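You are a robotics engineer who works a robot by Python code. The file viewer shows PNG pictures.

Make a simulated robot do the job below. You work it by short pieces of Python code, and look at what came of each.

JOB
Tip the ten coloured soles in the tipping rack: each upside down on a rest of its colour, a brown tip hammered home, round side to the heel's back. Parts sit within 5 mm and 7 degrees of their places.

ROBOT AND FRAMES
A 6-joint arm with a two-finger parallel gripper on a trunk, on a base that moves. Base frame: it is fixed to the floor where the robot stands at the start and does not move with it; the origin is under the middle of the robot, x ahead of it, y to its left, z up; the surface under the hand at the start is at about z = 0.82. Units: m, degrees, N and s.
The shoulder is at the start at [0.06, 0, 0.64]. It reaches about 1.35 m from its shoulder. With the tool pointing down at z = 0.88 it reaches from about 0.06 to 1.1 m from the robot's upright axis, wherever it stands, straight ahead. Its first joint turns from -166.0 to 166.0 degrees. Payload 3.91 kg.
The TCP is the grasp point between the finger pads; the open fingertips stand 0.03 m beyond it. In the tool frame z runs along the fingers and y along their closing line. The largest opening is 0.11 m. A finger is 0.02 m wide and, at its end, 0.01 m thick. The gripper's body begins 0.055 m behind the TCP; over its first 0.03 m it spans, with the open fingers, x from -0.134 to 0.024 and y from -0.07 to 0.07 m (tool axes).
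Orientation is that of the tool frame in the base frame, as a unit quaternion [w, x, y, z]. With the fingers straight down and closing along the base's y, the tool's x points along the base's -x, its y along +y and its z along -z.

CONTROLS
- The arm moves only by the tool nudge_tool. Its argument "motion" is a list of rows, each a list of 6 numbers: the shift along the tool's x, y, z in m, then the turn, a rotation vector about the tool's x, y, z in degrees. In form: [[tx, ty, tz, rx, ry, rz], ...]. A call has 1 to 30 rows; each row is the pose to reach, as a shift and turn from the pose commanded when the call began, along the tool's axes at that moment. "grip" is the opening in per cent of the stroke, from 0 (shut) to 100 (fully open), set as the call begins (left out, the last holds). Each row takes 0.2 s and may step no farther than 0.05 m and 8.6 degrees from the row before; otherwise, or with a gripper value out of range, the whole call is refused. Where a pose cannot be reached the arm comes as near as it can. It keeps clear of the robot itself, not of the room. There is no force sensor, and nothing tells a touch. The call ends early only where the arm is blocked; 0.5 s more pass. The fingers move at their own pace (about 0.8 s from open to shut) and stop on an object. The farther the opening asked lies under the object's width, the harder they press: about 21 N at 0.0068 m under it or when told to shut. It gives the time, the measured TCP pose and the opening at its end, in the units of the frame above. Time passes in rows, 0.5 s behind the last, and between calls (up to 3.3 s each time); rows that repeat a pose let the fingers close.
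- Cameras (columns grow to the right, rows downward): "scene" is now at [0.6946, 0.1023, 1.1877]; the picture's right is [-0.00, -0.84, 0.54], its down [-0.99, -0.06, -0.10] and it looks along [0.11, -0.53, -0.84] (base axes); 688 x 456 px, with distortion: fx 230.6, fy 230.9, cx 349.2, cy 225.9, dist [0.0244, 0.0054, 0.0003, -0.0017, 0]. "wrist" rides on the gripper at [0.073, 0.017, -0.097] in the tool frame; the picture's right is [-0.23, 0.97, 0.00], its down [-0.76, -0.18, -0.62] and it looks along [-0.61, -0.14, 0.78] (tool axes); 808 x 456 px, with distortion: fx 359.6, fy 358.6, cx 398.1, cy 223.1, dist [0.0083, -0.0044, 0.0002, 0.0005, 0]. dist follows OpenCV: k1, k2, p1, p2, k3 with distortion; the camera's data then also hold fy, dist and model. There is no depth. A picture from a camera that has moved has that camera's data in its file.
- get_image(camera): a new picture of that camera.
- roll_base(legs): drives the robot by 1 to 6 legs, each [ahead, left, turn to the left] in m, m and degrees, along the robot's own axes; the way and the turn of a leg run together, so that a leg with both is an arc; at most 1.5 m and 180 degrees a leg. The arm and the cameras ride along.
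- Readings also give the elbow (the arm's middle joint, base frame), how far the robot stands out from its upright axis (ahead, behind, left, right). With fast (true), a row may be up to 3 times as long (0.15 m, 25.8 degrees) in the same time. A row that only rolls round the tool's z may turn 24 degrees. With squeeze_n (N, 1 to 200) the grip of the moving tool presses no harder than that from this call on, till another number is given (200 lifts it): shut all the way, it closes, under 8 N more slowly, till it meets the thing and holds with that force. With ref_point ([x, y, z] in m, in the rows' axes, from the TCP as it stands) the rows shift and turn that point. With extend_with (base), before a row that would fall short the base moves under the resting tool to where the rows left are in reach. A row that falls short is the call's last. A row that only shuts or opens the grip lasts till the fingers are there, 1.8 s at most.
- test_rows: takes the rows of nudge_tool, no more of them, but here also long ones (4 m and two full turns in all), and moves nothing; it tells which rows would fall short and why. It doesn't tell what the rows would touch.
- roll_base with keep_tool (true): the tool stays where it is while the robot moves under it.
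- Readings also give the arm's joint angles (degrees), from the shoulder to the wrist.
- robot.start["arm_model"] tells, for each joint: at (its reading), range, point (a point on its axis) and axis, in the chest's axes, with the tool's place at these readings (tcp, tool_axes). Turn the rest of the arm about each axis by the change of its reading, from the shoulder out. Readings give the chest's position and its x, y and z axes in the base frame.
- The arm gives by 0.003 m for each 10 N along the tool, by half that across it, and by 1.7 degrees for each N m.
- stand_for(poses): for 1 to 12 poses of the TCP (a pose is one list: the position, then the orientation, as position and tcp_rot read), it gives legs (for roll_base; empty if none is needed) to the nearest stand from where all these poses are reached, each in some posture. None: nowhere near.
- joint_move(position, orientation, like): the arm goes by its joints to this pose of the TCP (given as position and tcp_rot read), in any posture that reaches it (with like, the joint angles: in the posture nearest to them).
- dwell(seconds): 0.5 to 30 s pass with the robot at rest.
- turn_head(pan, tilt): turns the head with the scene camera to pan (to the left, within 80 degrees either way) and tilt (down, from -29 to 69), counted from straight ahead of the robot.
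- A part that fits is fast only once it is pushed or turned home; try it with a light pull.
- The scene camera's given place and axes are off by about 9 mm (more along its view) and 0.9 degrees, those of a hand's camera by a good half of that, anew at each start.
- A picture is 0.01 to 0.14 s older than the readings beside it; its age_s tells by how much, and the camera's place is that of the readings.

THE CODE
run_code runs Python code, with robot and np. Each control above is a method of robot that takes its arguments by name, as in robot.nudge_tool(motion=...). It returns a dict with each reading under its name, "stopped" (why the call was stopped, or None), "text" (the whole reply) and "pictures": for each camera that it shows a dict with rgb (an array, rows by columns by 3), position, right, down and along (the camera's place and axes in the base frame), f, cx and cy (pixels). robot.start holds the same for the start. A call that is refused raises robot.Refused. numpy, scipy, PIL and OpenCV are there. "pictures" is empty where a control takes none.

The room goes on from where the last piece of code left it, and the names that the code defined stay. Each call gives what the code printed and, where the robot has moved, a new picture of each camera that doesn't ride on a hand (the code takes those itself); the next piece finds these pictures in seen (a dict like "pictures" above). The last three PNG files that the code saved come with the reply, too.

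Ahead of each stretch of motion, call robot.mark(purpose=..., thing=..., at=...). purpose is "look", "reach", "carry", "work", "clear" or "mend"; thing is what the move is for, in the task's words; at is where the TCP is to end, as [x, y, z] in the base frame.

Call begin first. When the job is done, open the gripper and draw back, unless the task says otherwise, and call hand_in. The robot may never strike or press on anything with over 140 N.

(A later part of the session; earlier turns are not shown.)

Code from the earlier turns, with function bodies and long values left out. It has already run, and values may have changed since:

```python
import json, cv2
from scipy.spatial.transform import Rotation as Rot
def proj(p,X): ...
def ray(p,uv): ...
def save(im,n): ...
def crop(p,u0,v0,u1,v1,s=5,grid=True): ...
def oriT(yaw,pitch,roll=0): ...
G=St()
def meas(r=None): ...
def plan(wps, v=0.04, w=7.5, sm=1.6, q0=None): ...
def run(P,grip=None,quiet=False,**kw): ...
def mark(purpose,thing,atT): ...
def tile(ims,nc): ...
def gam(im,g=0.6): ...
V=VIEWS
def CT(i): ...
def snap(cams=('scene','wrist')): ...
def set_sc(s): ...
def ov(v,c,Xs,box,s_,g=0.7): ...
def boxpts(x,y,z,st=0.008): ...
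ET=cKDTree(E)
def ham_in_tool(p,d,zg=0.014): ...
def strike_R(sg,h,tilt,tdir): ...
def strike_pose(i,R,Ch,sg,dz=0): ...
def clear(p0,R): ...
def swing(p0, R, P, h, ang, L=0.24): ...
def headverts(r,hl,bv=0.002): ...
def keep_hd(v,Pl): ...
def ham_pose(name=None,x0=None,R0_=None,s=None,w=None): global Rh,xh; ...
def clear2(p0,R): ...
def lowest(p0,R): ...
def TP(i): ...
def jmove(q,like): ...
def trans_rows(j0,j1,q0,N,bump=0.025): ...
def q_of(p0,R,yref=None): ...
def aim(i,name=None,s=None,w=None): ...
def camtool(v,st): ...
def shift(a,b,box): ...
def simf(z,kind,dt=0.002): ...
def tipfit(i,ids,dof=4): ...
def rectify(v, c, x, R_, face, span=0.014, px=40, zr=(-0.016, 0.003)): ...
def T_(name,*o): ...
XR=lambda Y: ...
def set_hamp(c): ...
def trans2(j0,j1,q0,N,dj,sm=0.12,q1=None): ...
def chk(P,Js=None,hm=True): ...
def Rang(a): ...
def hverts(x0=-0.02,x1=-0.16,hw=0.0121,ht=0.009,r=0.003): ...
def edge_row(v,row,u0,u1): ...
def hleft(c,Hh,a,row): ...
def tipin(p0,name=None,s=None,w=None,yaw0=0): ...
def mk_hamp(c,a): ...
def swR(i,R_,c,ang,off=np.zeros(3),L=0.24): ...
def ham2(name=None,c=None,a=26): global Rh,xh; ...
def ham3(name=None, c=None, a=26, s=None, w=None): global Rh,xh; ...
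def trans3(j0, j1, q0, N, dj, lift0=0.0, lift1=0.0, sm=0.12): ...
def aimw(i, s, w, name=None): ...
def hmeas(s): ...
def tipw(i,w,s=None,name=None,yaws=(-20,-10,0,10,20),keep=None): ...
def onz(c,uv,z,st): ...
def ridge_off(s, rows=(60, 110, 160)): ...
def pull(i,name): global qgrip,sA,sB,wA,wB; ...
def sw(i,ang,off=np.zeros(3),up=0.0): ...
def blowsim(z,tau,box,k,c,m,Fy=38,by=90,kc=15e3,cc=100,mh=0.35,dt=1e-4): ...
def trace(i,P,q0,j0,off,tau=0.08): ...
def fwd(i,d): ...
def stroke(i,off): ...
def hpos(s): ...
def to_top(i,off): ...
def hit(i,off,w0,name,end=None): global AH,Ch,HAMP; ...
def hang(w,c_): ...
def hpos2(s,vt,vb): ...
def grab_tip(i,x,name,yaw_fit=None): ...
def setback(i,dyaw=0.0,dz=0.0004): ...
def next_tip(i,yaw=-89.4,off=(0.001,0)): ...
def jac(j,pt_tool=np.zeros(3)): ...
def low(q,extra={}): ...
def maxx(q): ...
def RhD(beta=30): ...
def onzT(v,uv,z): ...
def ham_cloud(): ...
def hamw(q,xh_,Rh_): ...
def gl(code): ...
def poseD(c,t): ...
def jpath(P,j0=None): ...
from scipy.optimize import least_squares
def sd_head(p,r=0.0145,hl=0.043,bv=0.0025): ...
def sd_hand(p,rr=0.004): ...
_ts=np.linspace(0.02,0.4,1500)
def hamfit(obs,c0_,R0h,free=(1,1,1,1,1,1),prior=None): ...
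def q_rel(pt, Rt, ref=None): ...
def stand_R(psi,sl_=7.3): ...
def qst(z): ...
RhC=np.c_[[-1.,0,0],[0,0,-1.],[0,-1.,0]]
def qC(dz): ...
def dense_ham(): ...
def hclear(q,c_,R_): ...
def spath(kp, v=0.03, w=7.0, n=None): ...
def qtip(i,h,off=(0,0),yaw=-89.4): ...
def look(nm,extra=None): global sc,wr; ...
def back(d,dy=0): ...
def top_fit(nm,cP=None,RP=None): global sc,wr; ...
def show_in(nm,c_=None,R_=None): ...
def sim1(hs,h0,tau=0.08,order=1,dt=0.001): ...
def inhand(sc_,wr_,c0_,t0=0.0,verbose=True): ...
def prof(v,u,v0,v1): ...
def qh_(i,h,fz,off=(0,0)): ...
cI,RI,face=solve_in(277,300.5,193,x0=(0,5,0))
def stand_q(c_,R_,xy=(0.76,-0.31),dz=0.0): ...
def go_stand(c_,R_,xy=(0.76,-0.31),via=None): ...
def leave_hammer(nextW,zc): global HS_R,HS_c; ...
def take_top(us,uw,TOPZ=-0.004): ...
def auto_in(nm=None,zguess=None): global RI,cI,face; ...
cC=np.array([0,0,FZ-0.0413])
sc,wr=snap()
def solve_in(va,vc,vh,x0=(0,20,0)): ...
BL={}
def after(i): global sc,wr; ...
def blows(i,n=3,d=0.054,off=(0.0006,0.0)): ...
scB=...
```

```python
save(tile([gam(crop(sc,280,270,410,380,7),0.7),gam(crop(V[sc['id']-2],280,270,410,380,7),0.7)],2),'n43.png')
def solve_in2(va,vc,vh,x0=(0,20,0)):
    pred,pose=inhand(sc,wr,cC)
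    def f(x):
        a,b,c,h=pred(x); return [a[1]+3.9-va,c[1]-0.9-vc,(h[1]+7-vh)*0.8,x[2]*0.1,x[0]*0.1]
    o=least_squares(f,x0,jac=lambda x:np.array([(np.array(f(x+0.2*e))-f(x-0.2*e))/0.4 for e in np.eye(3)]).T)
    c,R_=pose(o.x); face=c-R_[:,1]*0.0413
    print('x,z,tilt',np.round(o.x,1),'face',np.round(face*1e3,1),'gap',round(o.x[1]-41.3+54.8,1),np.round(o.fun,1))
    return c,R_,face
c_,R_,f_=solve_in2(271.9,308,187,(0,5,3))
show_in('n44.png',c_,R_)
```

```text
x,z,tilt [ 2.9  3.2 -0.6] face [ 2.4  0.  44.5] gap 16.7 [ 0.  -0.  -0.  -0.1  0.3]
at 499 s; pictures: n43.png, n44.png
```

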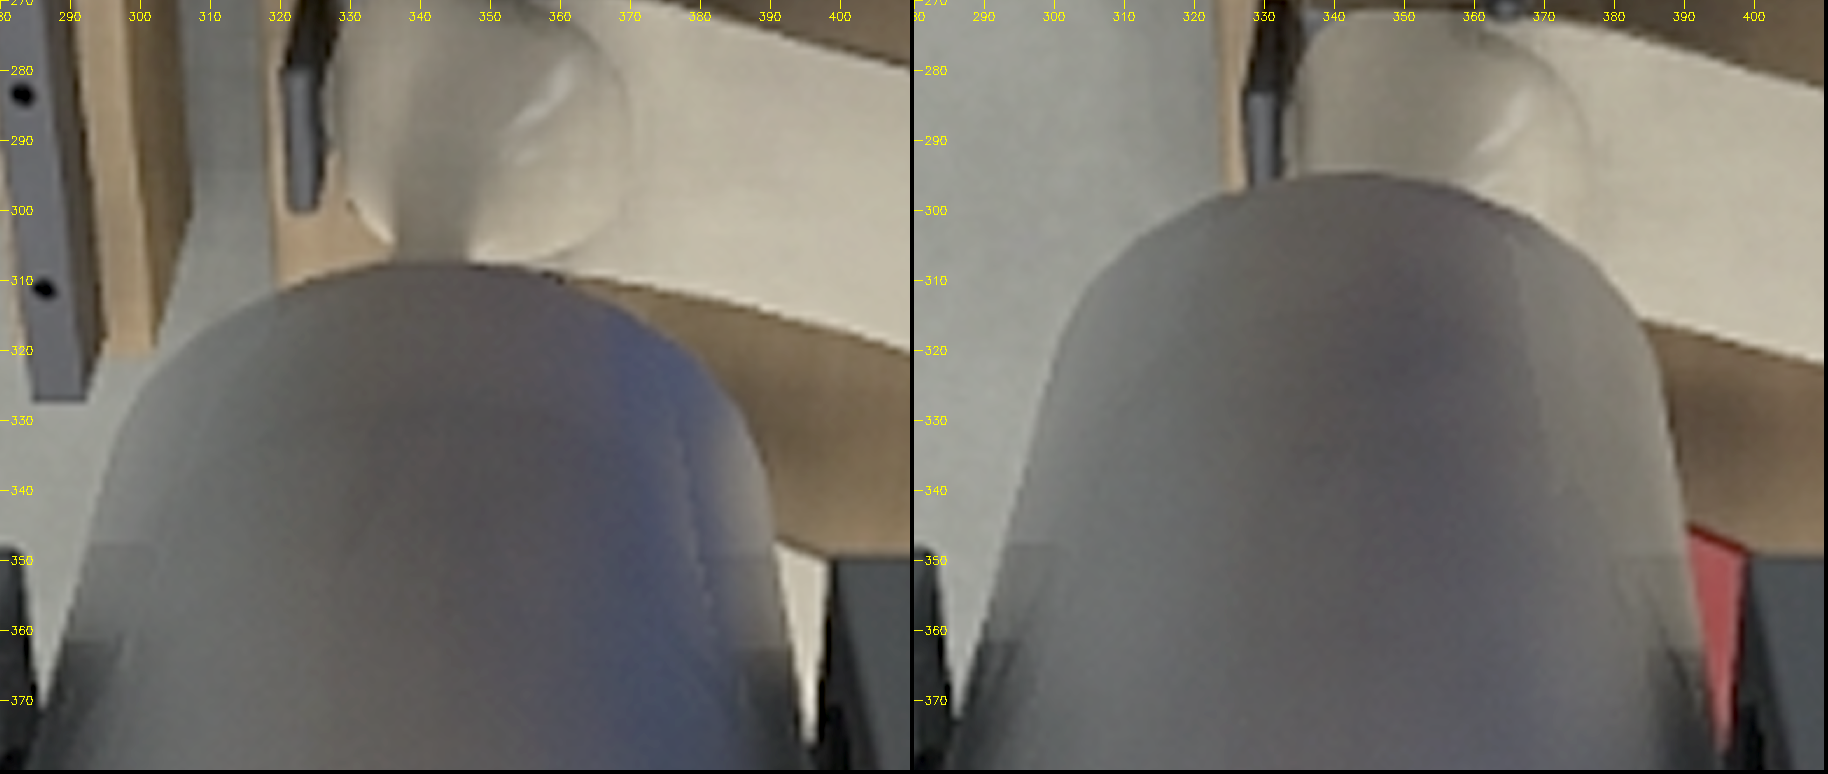

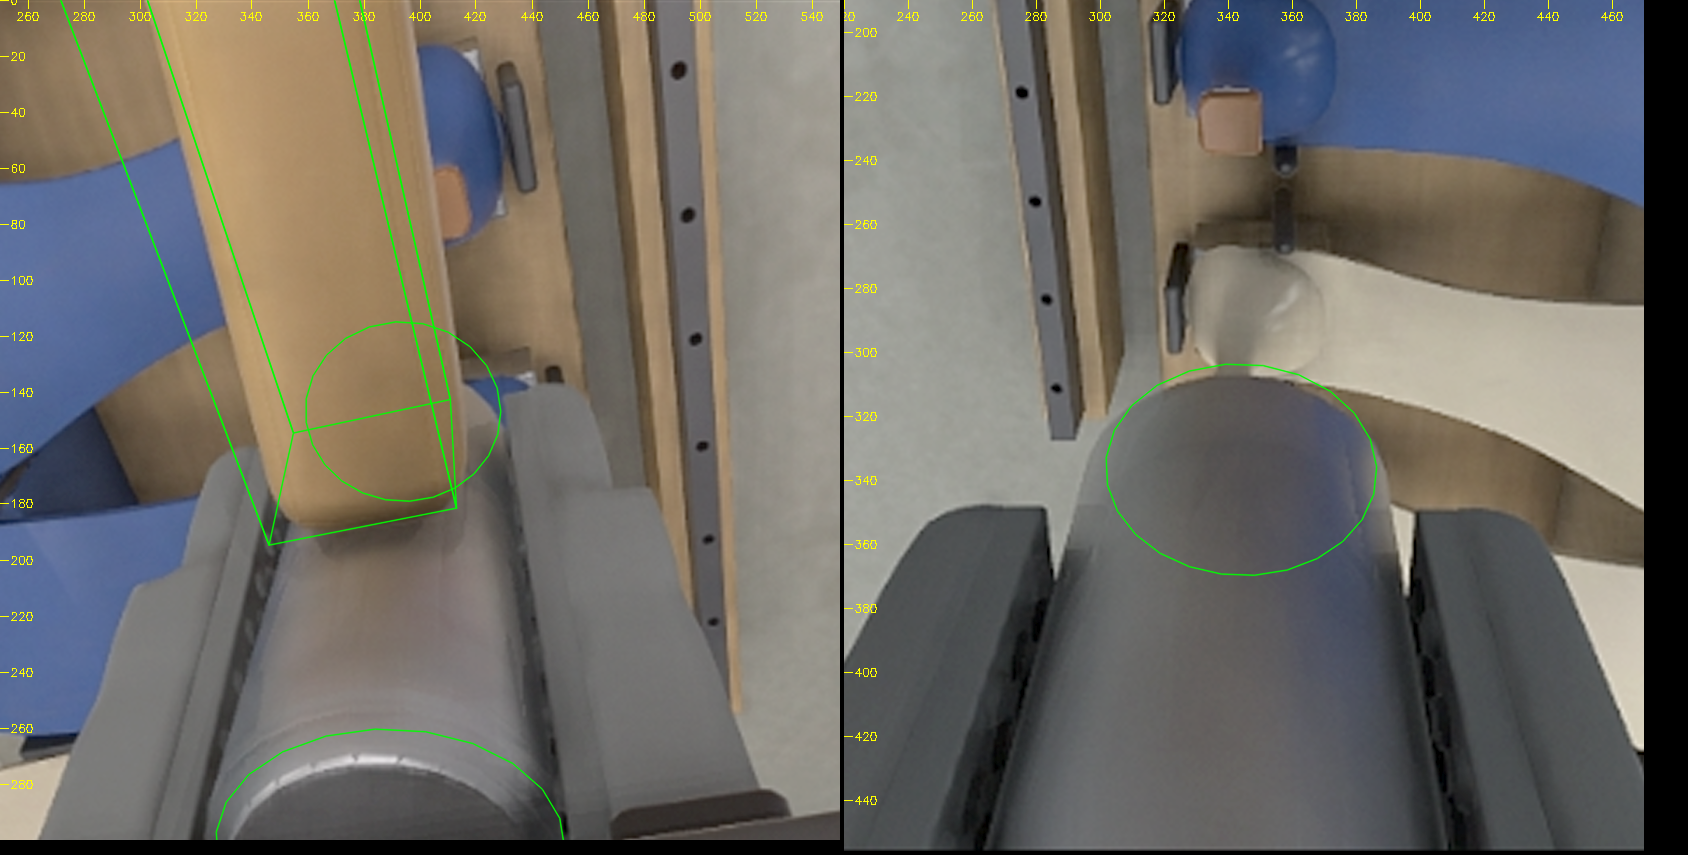

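```python
def handle_yaw(c_,R_,pts):
    cw=CT(wr)
    def f(a):
        Rr=Rot.from_rotvec([0,0,np.radians(a)]).as_matrix()@R_; e=[]
        for uv in pts:
            d=ray(cw,uv).reshape(-1,3)[0]; X_=((cw['position']-c_)@Rr)+_ts[:,None]*(d@Rr); e.append(sd_hand(X_).min()*1e3)
        return np.array(e)
    aa=np.arange(-12,12,0.25); k=np.argmin([np.var(f(a)) for a in aa]); print('handle yaw',aa[k],np.round(f(aa[k]),1))
    return Rot.from_rotvec([0,0,np.radians(aa[k])]).as_matrix()@R_
RI=handle_yaw(c_,R_,[(303,0),(329,100),(399,0),(411,100)]); cI=c_; face=f_
def stand_q(c_,R_,xy=(0.76,-0.31),dz=0.0,psi=0.0):
    Rt_=stand_R(psi,7.0)@R_.T
    return q_of(np.array([xy[0],xy[1],0.8612+dz])-Rt_@c_,Rt_,-90)
xy=(0.72,-0.14); PSI=2.0
q1=stand_q(cI,RI,xy,0,PSI); q2=stand_q(cI,RI,xy,0.012,PSI); q3=stand_q(cI,RI,(xy[0]-0.006,xy[1]+0.003),0.07,PSI)
m=np.r_[0.65,-0.115,1.03,(G.q[3:]+q3[3:])/2]
P=np.r_[plan([m,q3,q2],v=0.035,w=5),[(q1*0.65+q2*0.35),q1,q1]]
print(q1,[round(1e3*ET.query(hamw(q,cI,RI))[0].min()) for q in P],[round(1e3*min(clear(q[:3],oriT(*q[3:])).values())) for q in P])
mark('carry','hammer',q1[:3]); run(P)
look('n45.png')
```

```text
handle yaw 5.25 [0.7 0.6 0.8 0.9]
[  0.7202  -0.1425   0.8647 -86.7174   6.3552  -0.5864] [97, 86, 82, 84, 75, 57, 52, 56, 60, 61, 61, 61, 61] [113, 102, 92, 86, 83, 65, 49, 43, 46, 46, 44, 44, 44]
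t 502.1 at [ 0.7188 -0.1434  0.8651] [-86.8   6.2  -0.8] err mm [-1.3 -0.9  0.4] deg [-0.1 -0.2 -0.2] grip 0.0286 j [31.0, 9.6, 0.0, 100.6, -6.5, 68.8, 77.1] stop None
at 502 s; pictures: scene, n45.png
```

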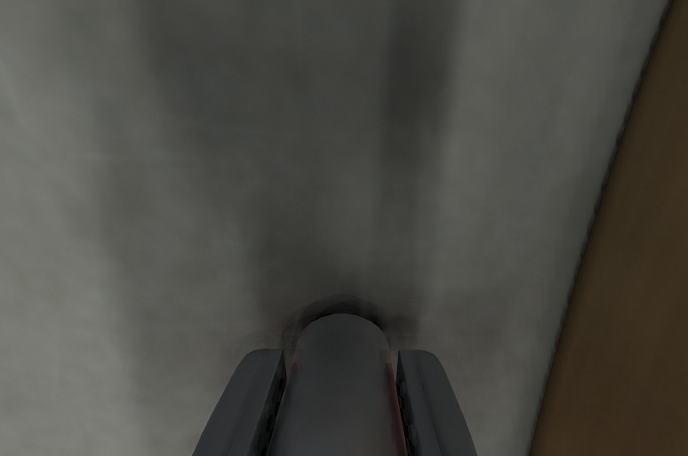

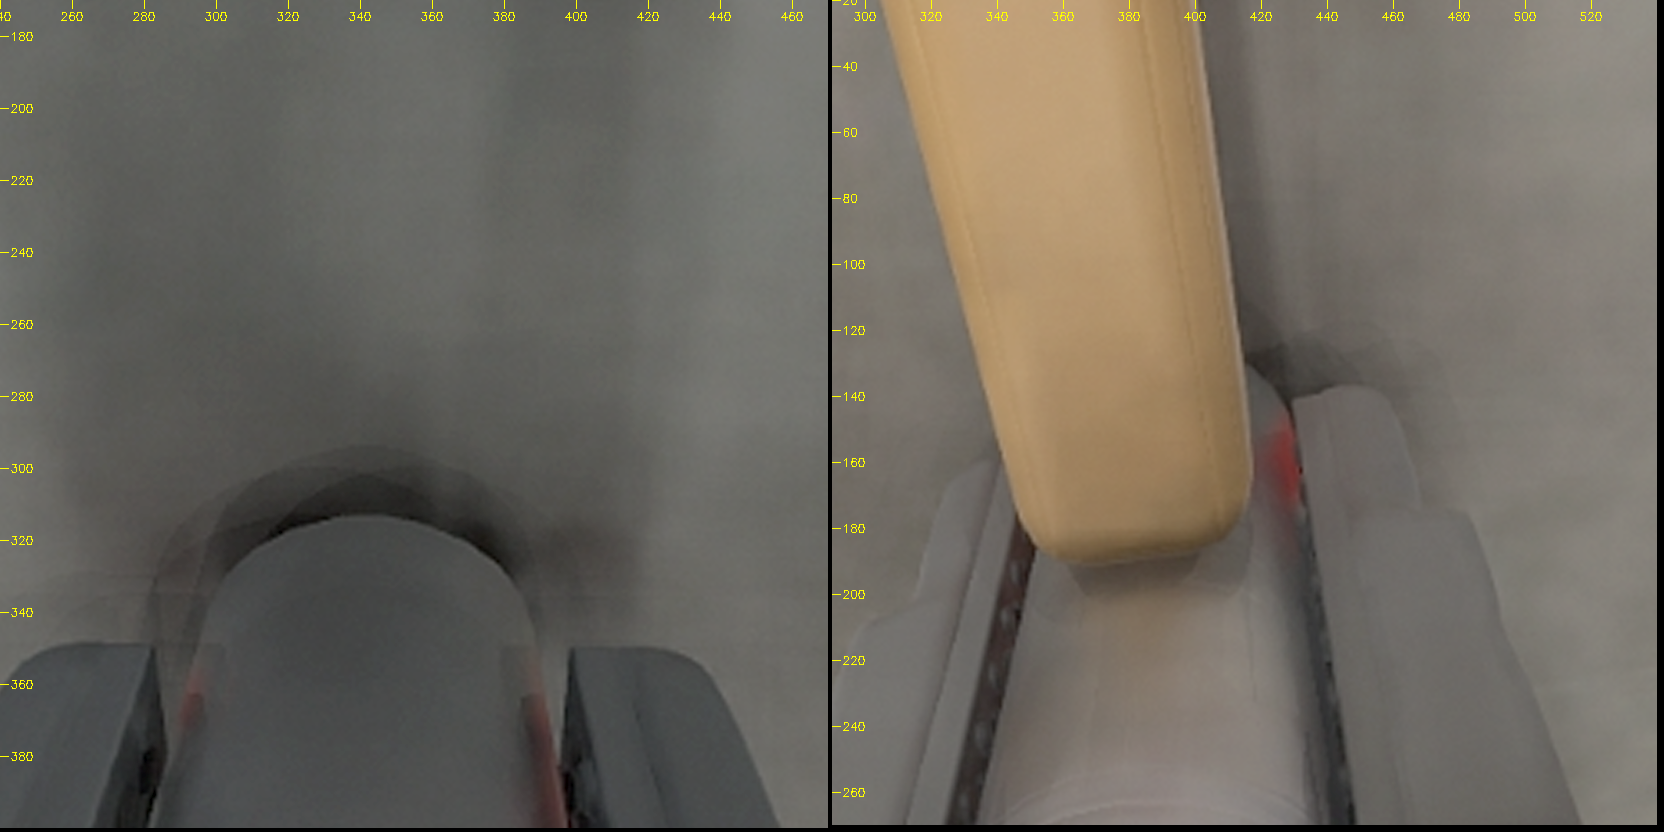

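```python
pm,Rm=meas()
HS_c=pm+Rm@(cI+[0.0004,0,0]); HS_c[2]=0.8615; HS_R=stand_R(PSI); RC=HS_R@RhC.T
qg=q_of(HS_c-RC@np.array([0,0,0.0413-0.004]),RC,-90); qg[:3]+=[0.0009,0.0002,-0.0006]
mark('reach','hammer',qg[:3])
run(np.r_[[G.q,G.q],plan([qg],v=0.018,w=3),[qg]],grip=0.042)
sc,wr=snap(); set_sc(sc)
cC=np.array([0,0,-0.004+0.0413]); show_in('n46.png')
```

```text
t 504.1 at [ 0.7174 -0.1342  0.8993] [-91.7   7.3   0.1] err mm [-2.3  1.4  1.4] deg [0.3 0.  0.1] grip 0.0419 j [30.0, 8.5, 0.0, 98.3, -7.6, 71.9, 83.2] stop None
at 504 s; pictures: scene, n46.png
```

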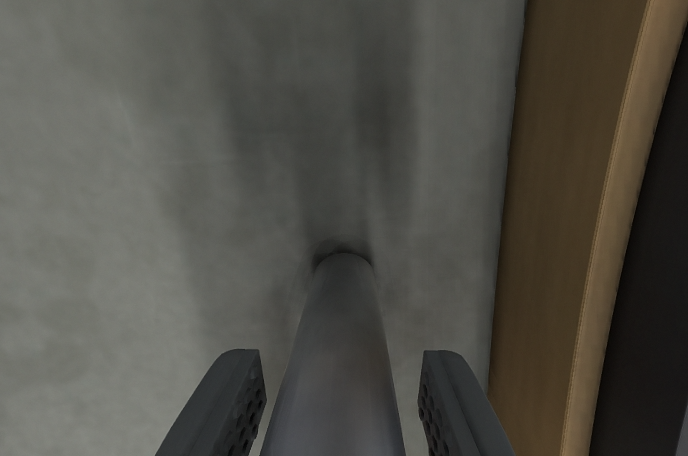

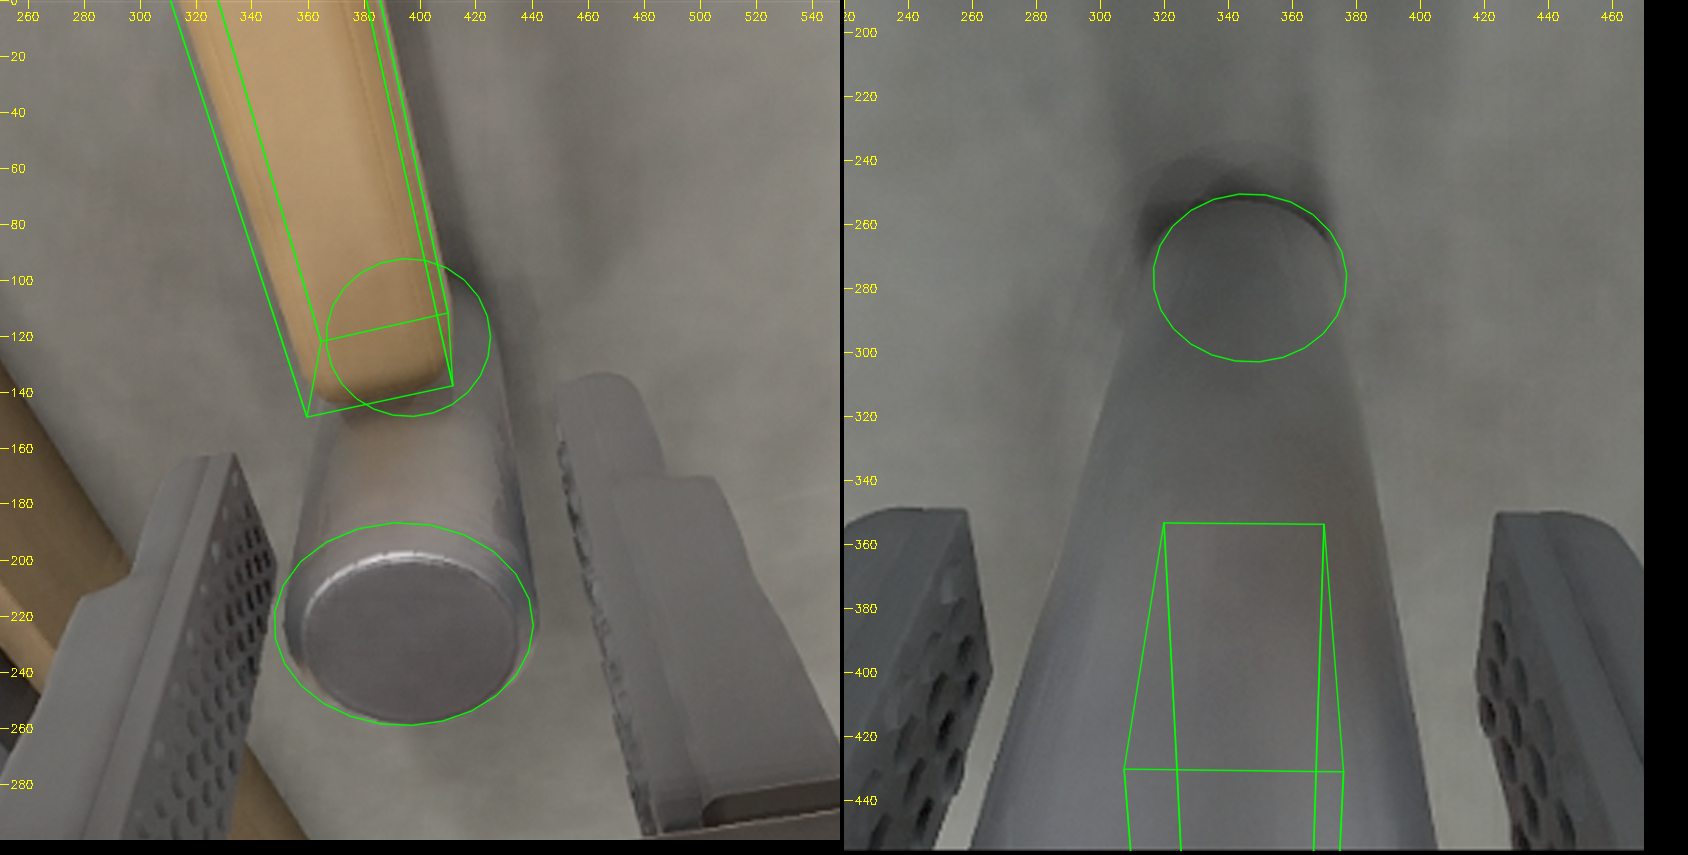

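```python
def auto_in(nm=None,zguess=None):
    global cI,RI,face
    pred,pose=inhand(sc,wr,cC)
    g=wr['rgb'].astype(float)
    zg=(cI[2]*1e3 if zguess is None else zguess); xg_=cI[0]*1e3
    a,b,c,h=pred([xg_,zg,0])
    u=int(round(a[0]))-2; v0=int(a[1])-8; v1=min(int(a[1])+55,303)
    L=g[v0-4:v1+4,u-4:u+5].mean((1,2)); rid=L[4:-4]-np.maximum(L[:-8],L[8:])
    k=rid.argmax(); w_=np.clip(rid[max(k-2,0):k+3],0,None); va=v0+(np.arange(max(k-2,0),max(k-2,0)+len(w_))*w_).sum()/w_.sum()
    zs=np.arange(-14,42,0.5); z1=zs[np.argmin([abs(pred([xg_,z,0])[0][1]+3.9-va) for z in zs])]
    a,b,c,h=pred([xg_,z1,0])
    v0=int(h[1]+7)-10; S=(g[v0:v0+22,381:388,0]-g[v0:v0+22,381:388,2]).mean(1); d=-(S[2:]-S[:-2]); k=d.argmax(); vh=v0+1+k+1.0
    # lower outline: the last strong edge before the smooth head
    gs=cv2.GaussianBlur(sc['rgb'].astype(np.float32),(0,0),0.6); uc=int(round(c[0])); best=None
    us=np.arange(-22,23,2); rad=38.0*(0.075+0.1)/(z1*1e-3+0.0413+0.1)*0.62
    for vv in np.arange(c[1]-9,c[1]+14,0.25):
        vs=vv+us**2/(2*rad*1.45)
        A=cv2.remap(gs,(uc+us)[None].astype(np.float32),(vs-1.0)[None].astype(np.float32),cv2.INTER_LINEAR)[0]
        B=cv2.remap(gs,(uc+us)[None].astype(np.float32),(vs+1.0)[None].astype(np.float32),cv2.INTER_LINEAR)[0]
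        s_=np.sqrt(np.linalg.norm(A-B,axis=1)).mean()
        if best is None or s_>best[0]: best=(s_,vv)
    vc=best[1]+0.3
    print('va %.1f vc %.1f vh %.1f'%(va+0.5,vc,vh),end=' ')
    def f(x):
        a,b,c,h=pred(x); return [a[1]+3.9-va-0.5,c[1]-0.9-vc,(h[1]+7-vh)*0.6,x[2]*0.5,x[0]*0.1]
    o=least_squares(f,(xg_,z1,0),jac=lambda x:np.array([(np.array(f(x+0.2*e))-f(x-0.2*e))/0.4 for e in np.eye(3)]).T)
    cI,RI=pose(o.x); face=cI-RI[:,1]*0.0413
    print('x,z,tilt',np.round(o.x,1),'face',np.round(face*1e3,1),'gap',round(o.x[1]-41.3+54.8,1),np.round(o.fun,1))
    if nm: save(tile([gam(crop(wr,320,int(h[1])-30,470,int(h[1])+150,4.4),0.7),gam(crop(sc,260,70,440,340,2.93),0.7)],2),nm)
run([G.q]*3,grip=0)
FZ=0.0785; cC=np.array([0,0,FZ-0.0413]); cI=cC.copy()
qh=qh_(6,0.094,FZ,(0.0006,0))
mark('carry','hammer',qh[:3])
qa=G.q.copy(); qa[2]+=0.03; qa[4]=6
W_=[qa,[0.70,-0.143,1.0,-91,3,0],[0.62,-0.168,1.07,-89.6,0.5,0],qh]
P=plan(W_,v=0.04,w=5)
print(len(P),[round(1e3*ET.query(hamw(q,cC,RhC))[0].min()) for q in P])
run(np.r_[P,[qh]])
sc,wr=snap(); set_sc(sc)
auto_in('n47.png')
```

```text
t 505.1 at [ 0.7176 -0.1346  0.8993] [-91.7   7.2   0.1] err mm [-2.1  1.   1.4] deg [ 0.3 -0.1  0.1] grip 0.0289 j [30.1, 8.5, 0.0, 98.3, -7.5, 71.9, 83.1] stop None
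9 [60, 56, 51, 58, 74, 69, 75, 87, 92]
t 507.4 at [ 0.5717 -0.1804  1.0938] [-89.4   0.1   0.1] err mm [-1.7 -0.3  0.8] deg [0.  0.1 0.1] grip 0.0289 j [40.3, -4.1, 0.0, 92.1, 0.0, 91.7, 68.1] stop None
va 192.4 vc 247.3 vh 141.0 x,z,tilt [-0.6 40.9  0.2] face [-0.4  0.  82.2] gap 54.4 [-0.   0.   0.1  0.1 -0.1]
at 507 s; pictures: scene, n47.png
```

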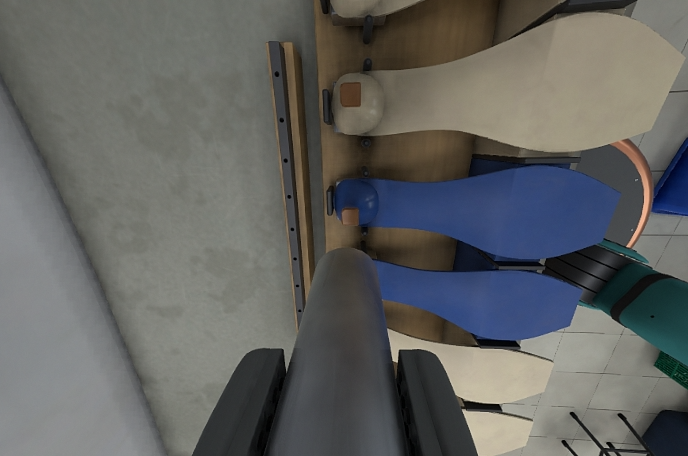

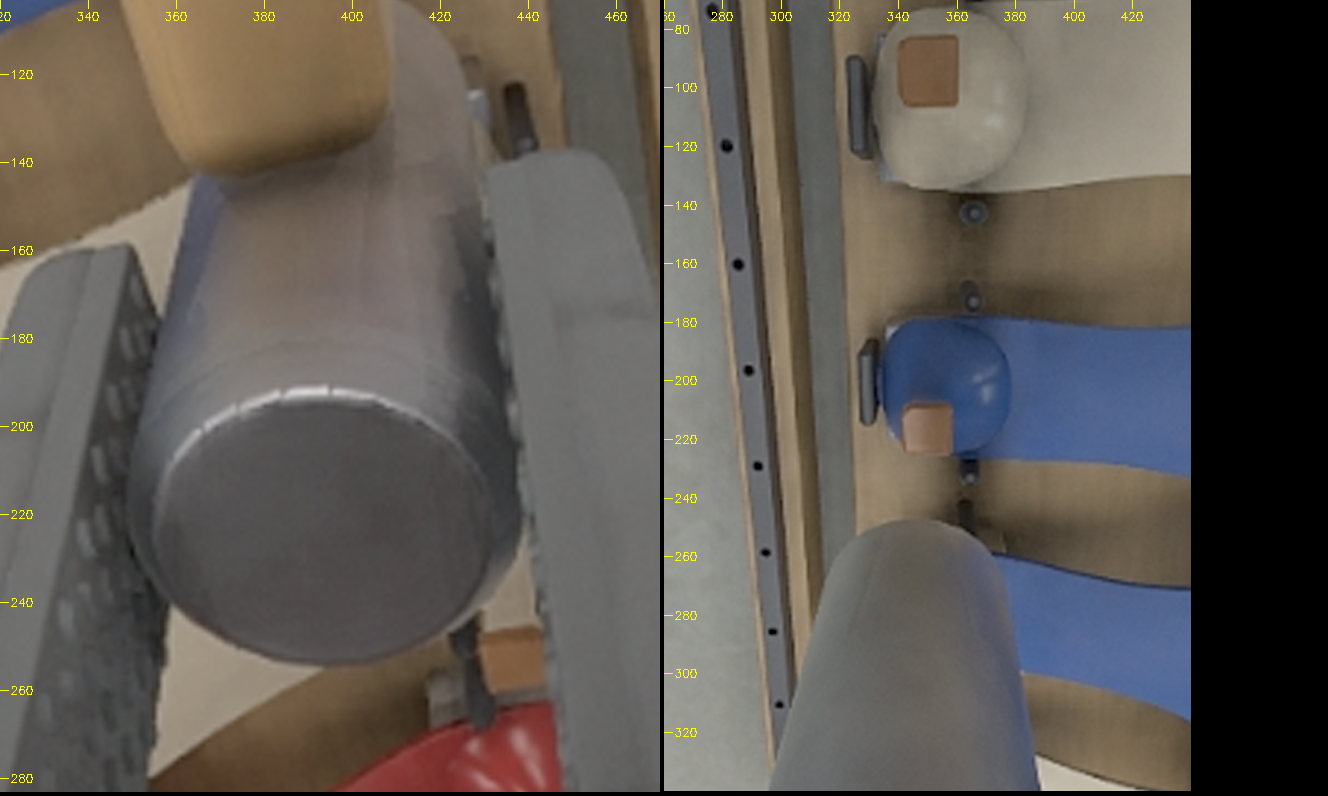

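```python
for i in (6,7):
    scB=sc; blows(i,d=0.0545); after(i)
```

```text
t 509.8 at [ 0.5657 -0.1779  1.0974] [-89.4  -0.3  -0.1] err mm [-7.6  1.7  0.7] deg [ 0.  -0.3 -0.1] grip 0.0289 j [40.3, -4.6, 0.0, 92.1, 0.2, 92.5, 68.1] stop None
va 203.1 vc 252.9 vh 151.0 x,z,tilt [-0.7 33.2 -1.5] face [-1.8  0.  74.5] gap 46.7 [ 0.4 -0.1 -0.8 -0.7 -0.1]
tip 6 slide 7.7
t 513.3 at [ 0.572  -0.2726  1.0906] [-89.4  -0.3  -0.1] err mm [-1.6 -1.9  1.6] deg [ 0.  -0.3 -0.1] grip 0.0289 j [48.7, -0.2, 0.0, 88.2, 0.1, 92.0, 59.7] stop None
va 212.0 vc 259.8 vh 159.0 x,z,tilt [-0.4 26.3 -3.1] face [-2.6  0.  67.5] gap 39.8 [ 0.7 -0.2 -1.5 -1.5 -0. ]
tip 7 slide 7.0
at 513 s; pictures: scene, b6_1.png, b7_1.png
```

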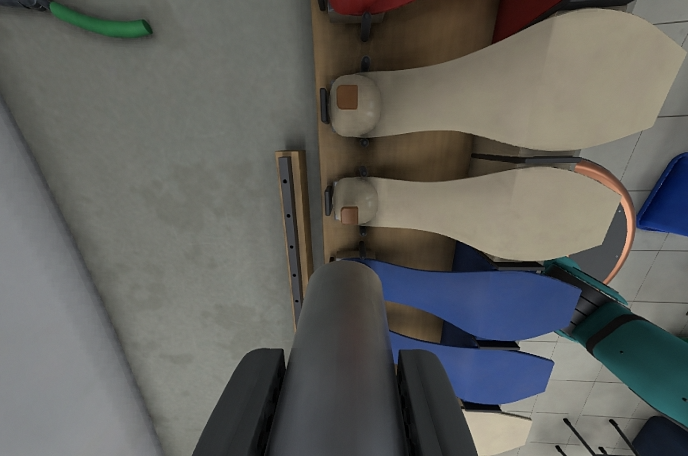

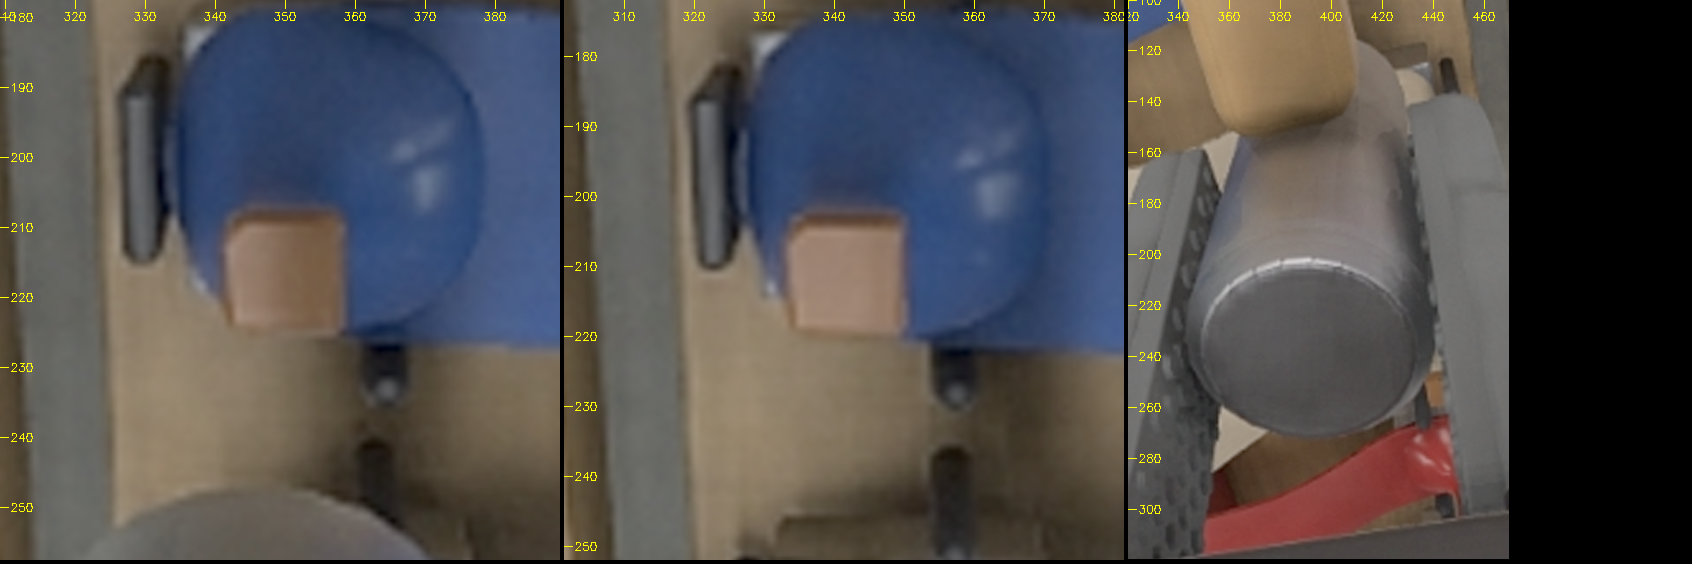

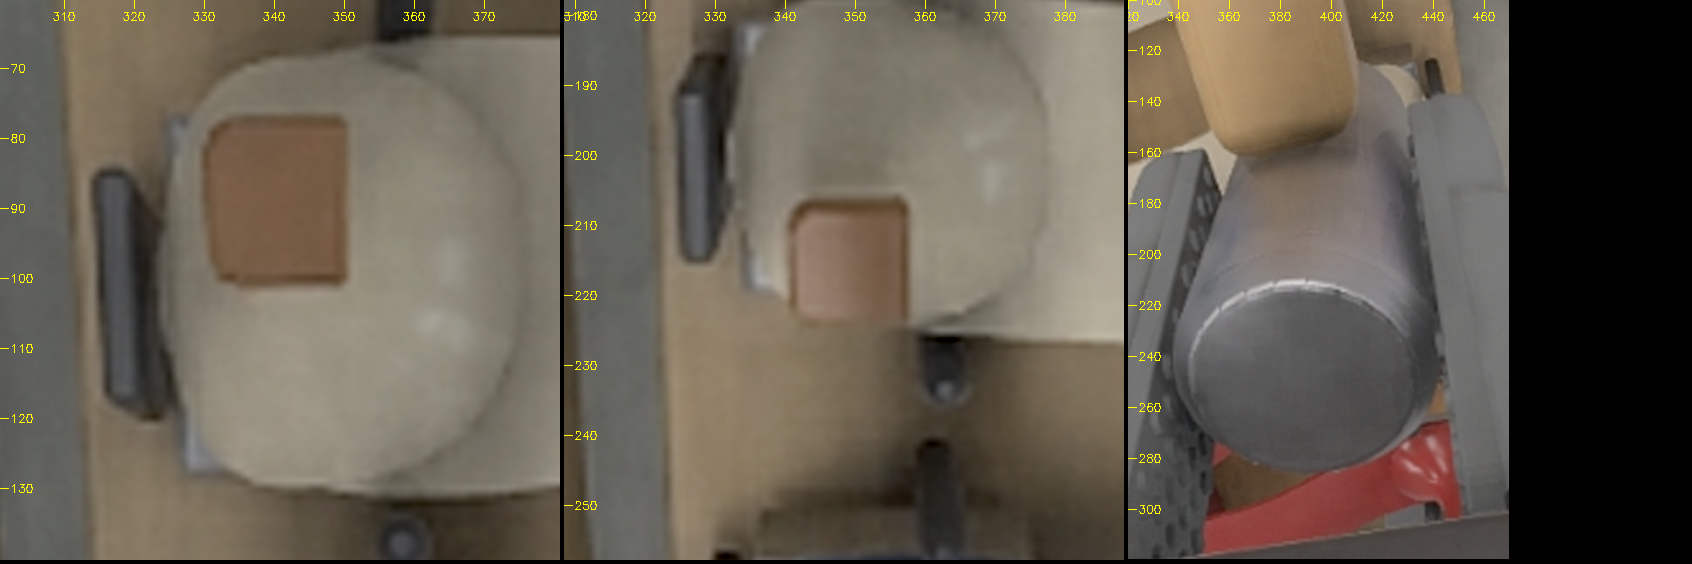

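```python
c_,R_,f_=solve_in2(212.0,259.8,159,(0,25,-4))
show_in('n48.png',c_,R_)
save(tile([gam(crop(wr,280,0,460,300,3.3),0.7),gam(crop(sc,250,240,440,456,4.58),0.7)],2),'n49.png')
```

```text
x,z,tilt [-0.5 22.7 -6.4] face [-5.2  0.  63.8] gap 36.2 [ 0.  -0.  -0.1 -0.6 -0.1]
at 513 s; pictures: n48.png, n49.png
```

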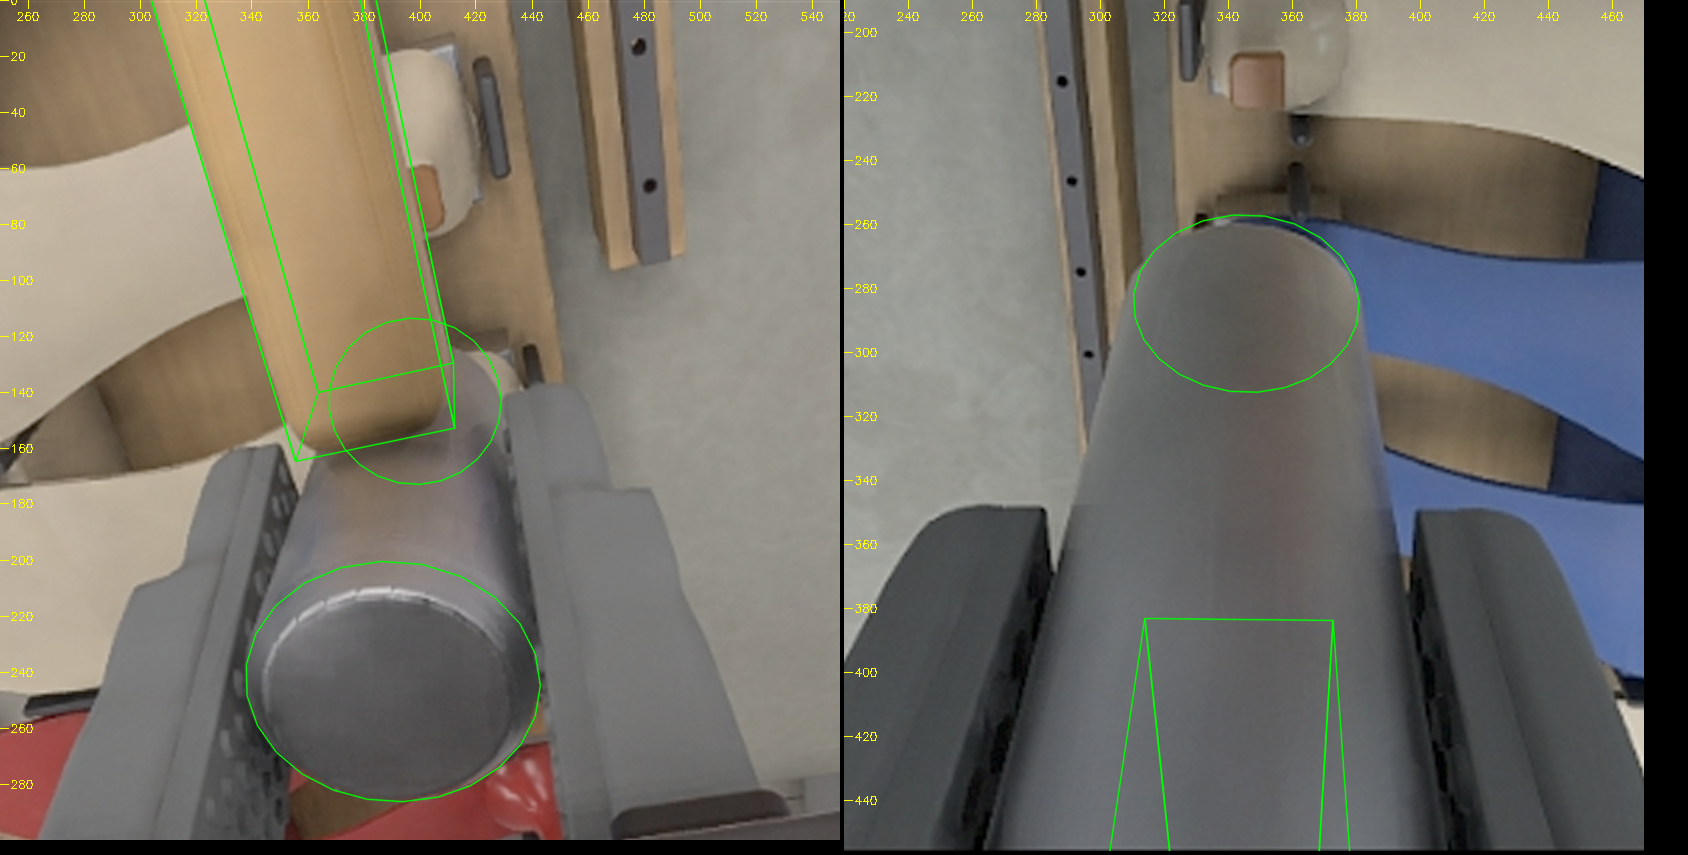

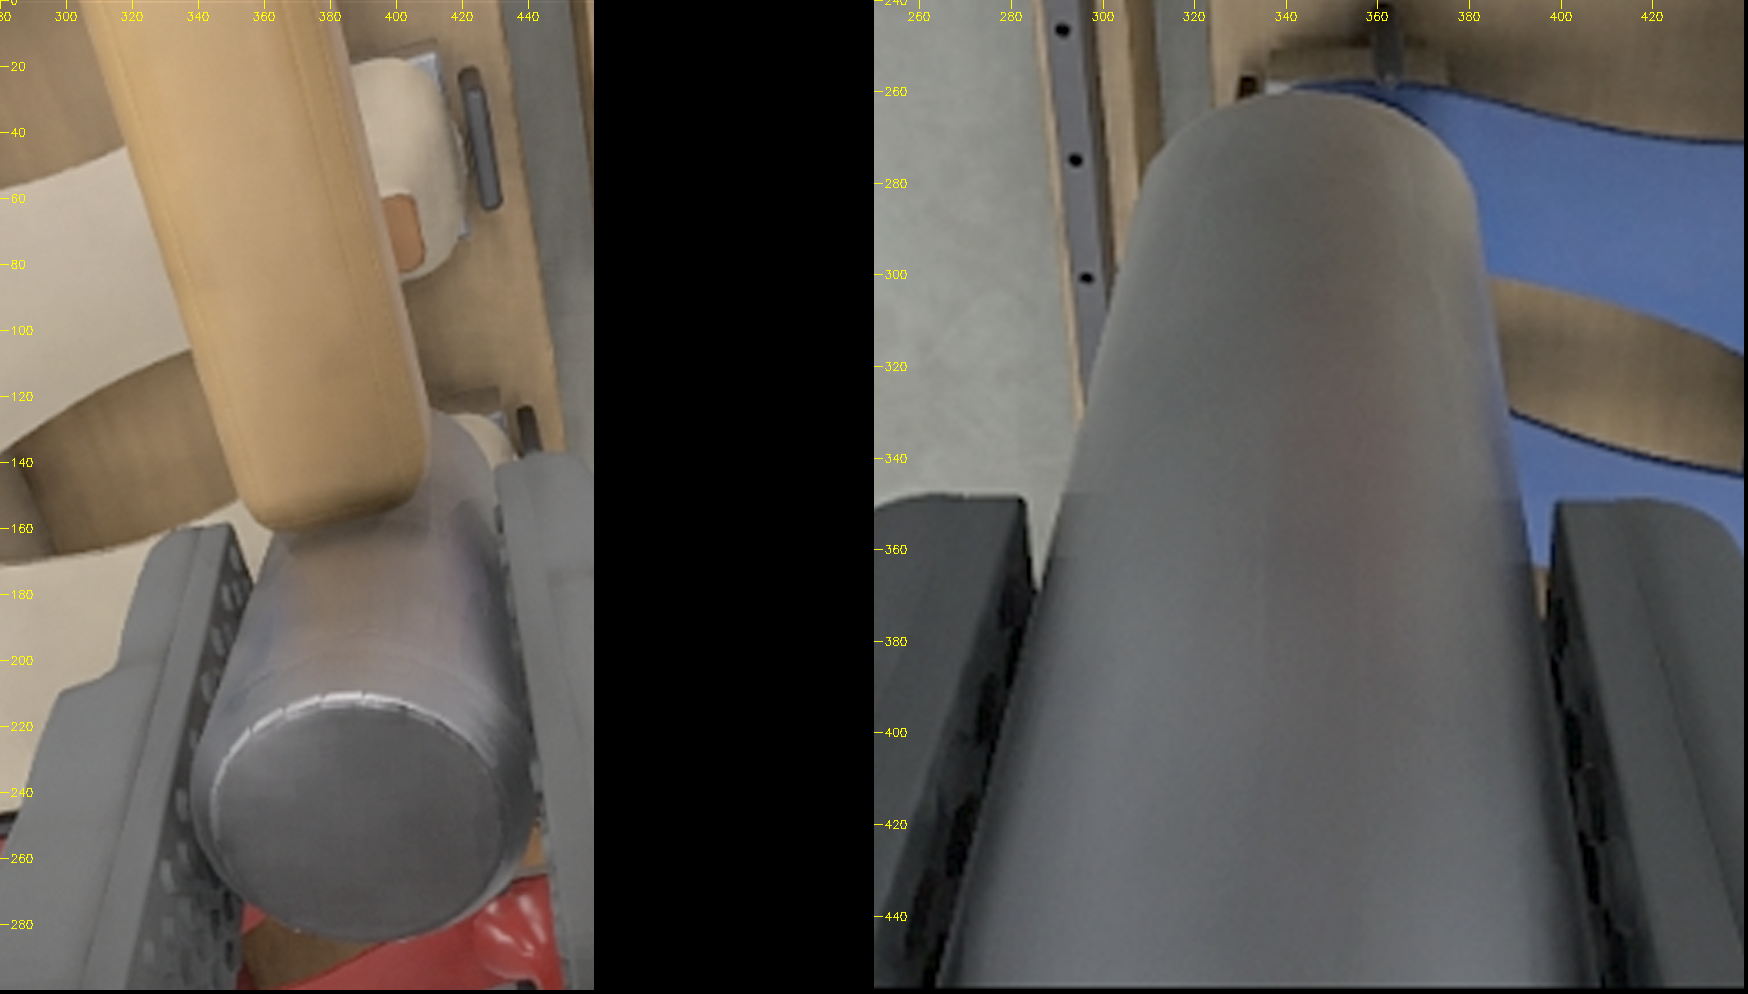

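```python
cI,RI,face=c_,R_,f_
_ai=auto_in
def auto_in2():
    global cI,RI,face
    import io,contextlib
    b=io.StringIO()
    with contextlib.redirect_stdout(b): _ai()
    t=b.getvalue().split(); va,vc,vh=float(t[1]),float(t[3]),float(t[5]); print(va,vc,vh,end=' ')
    cI,RI,face=solve_in2(va,vc,vh,(cI[0]*1e3,cI[2]*1e3,0))
auto_in=auto_in2
def qf(i,h,off=(0.0006,0)):
    tl=np.degrees(Rot.from_matrix(RI@RhC.T).as_rotvec()[1])*0.9
    R_=oriT(-89.4,tl,0); p=TP(i)+[off[0],off[1],h]-R_@face
    return np.r_[p,-89.4,tl,0]
def blows(i,n=3,d=0.054):
    assert face[2]-0.0278>0.0175, 'too little slide left'
    top=qf(i,0.094); rows=[]
    rows+=[G.q*0.45+top*0.55,top,top]
    for k in range(n):
        if k>0: rows.append(top)
        rows+= [qf(i,-d-0.0005*k),top]
    h=hamw(qf(i,0),cI,RI); print('handle end z at contact',np.round(h[-4:,2].min(),4),top)
    mark('work','hammer tip %d home'%i,qf(i,0)[:3])
    run(np.array(rows),fast=True)
h=hamw(qf(8,0),cI,RI); print(np.round(h[-4:],3), np.round(h[:60].min(0),4),np.round(h[:60].max(0),4))
assert h[-4:,2].min()>0.94
scB=sc; blows(8,d=0.0535); after(8)
```

```text
[[ 0.564 -0.108  0.971]
 [ 0.582 -0.108  0.971]
 [ 0.564 -0.109  0.947]
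 [ 0.582 -0.108  0.947]] [ 0.5608 -0.3792  0.9186] [ 0.5898 -0.3493  1.005 ]
handle end z at contact 0.9469 [  0.5753  -0.366    1.0785 -89.4     -5.7851   0.    ]
t 516.1 at [ 0.5713 -0.369   1.0771] [-89.3  -6.   -0.1] err mm [-4.  -3.  -1.4] deg [ 0.1 -0.2 -0.1] grip 0.0289 j [57.6, 6.1, 0.0, 82.5, 4.7, 95.0, 50.9] stop None
229.1 274.8 168.0 x,z,tilt [ 0.8 14.6 -5.9] face [-3.5  0.  55.7] gap 28.1 [ 0.  -0.  -0.1 -0.6  0.1]
tip 8 slide 8.1
at 516 s; pictures: scene, b8_1.png
```

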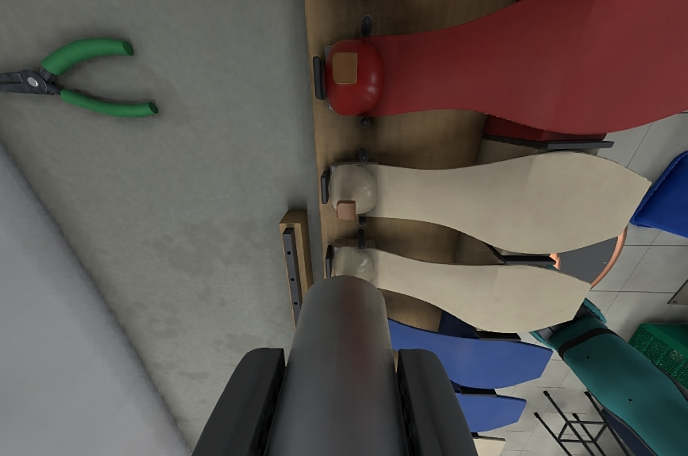

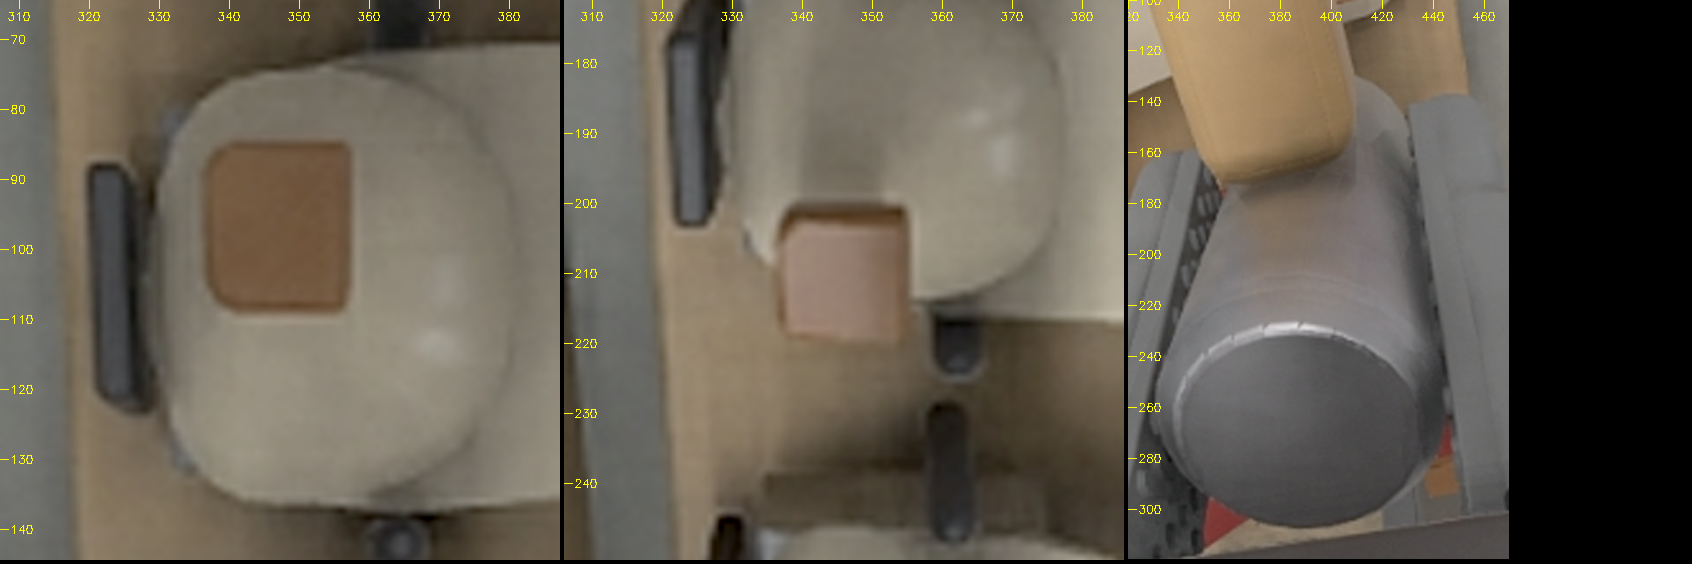

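```python
scB=sc; blows(9,d=0.053); after(9)
```

```text
handle end z at contact 0.9472 [  0.5754  -0.4583   1.0703 -89.4     -5.3131   0.    ]
t 518.9 at [ 0.5718 -0.4601  1.0697] [-89.3  -5.6  -0.1] err mm [-3.7 -1.8 -0.6] deg [ 0.1 -0.3 -0.1] grip 0.0289 j [63.2, 11.9, 0.0, 75.9, 4.0, 95.9, 45.4] stop None
256.4 297.1 181.0 x,z,tilt [ 2.2  5.7 -3.8] face [-0.5  0.  46.9] gap 19.2 [ 0.  -0.  -0.  -0.4  0.2]
tip 9 slide 8.8
at 519 s; pictures: scene, b9_1.png
```

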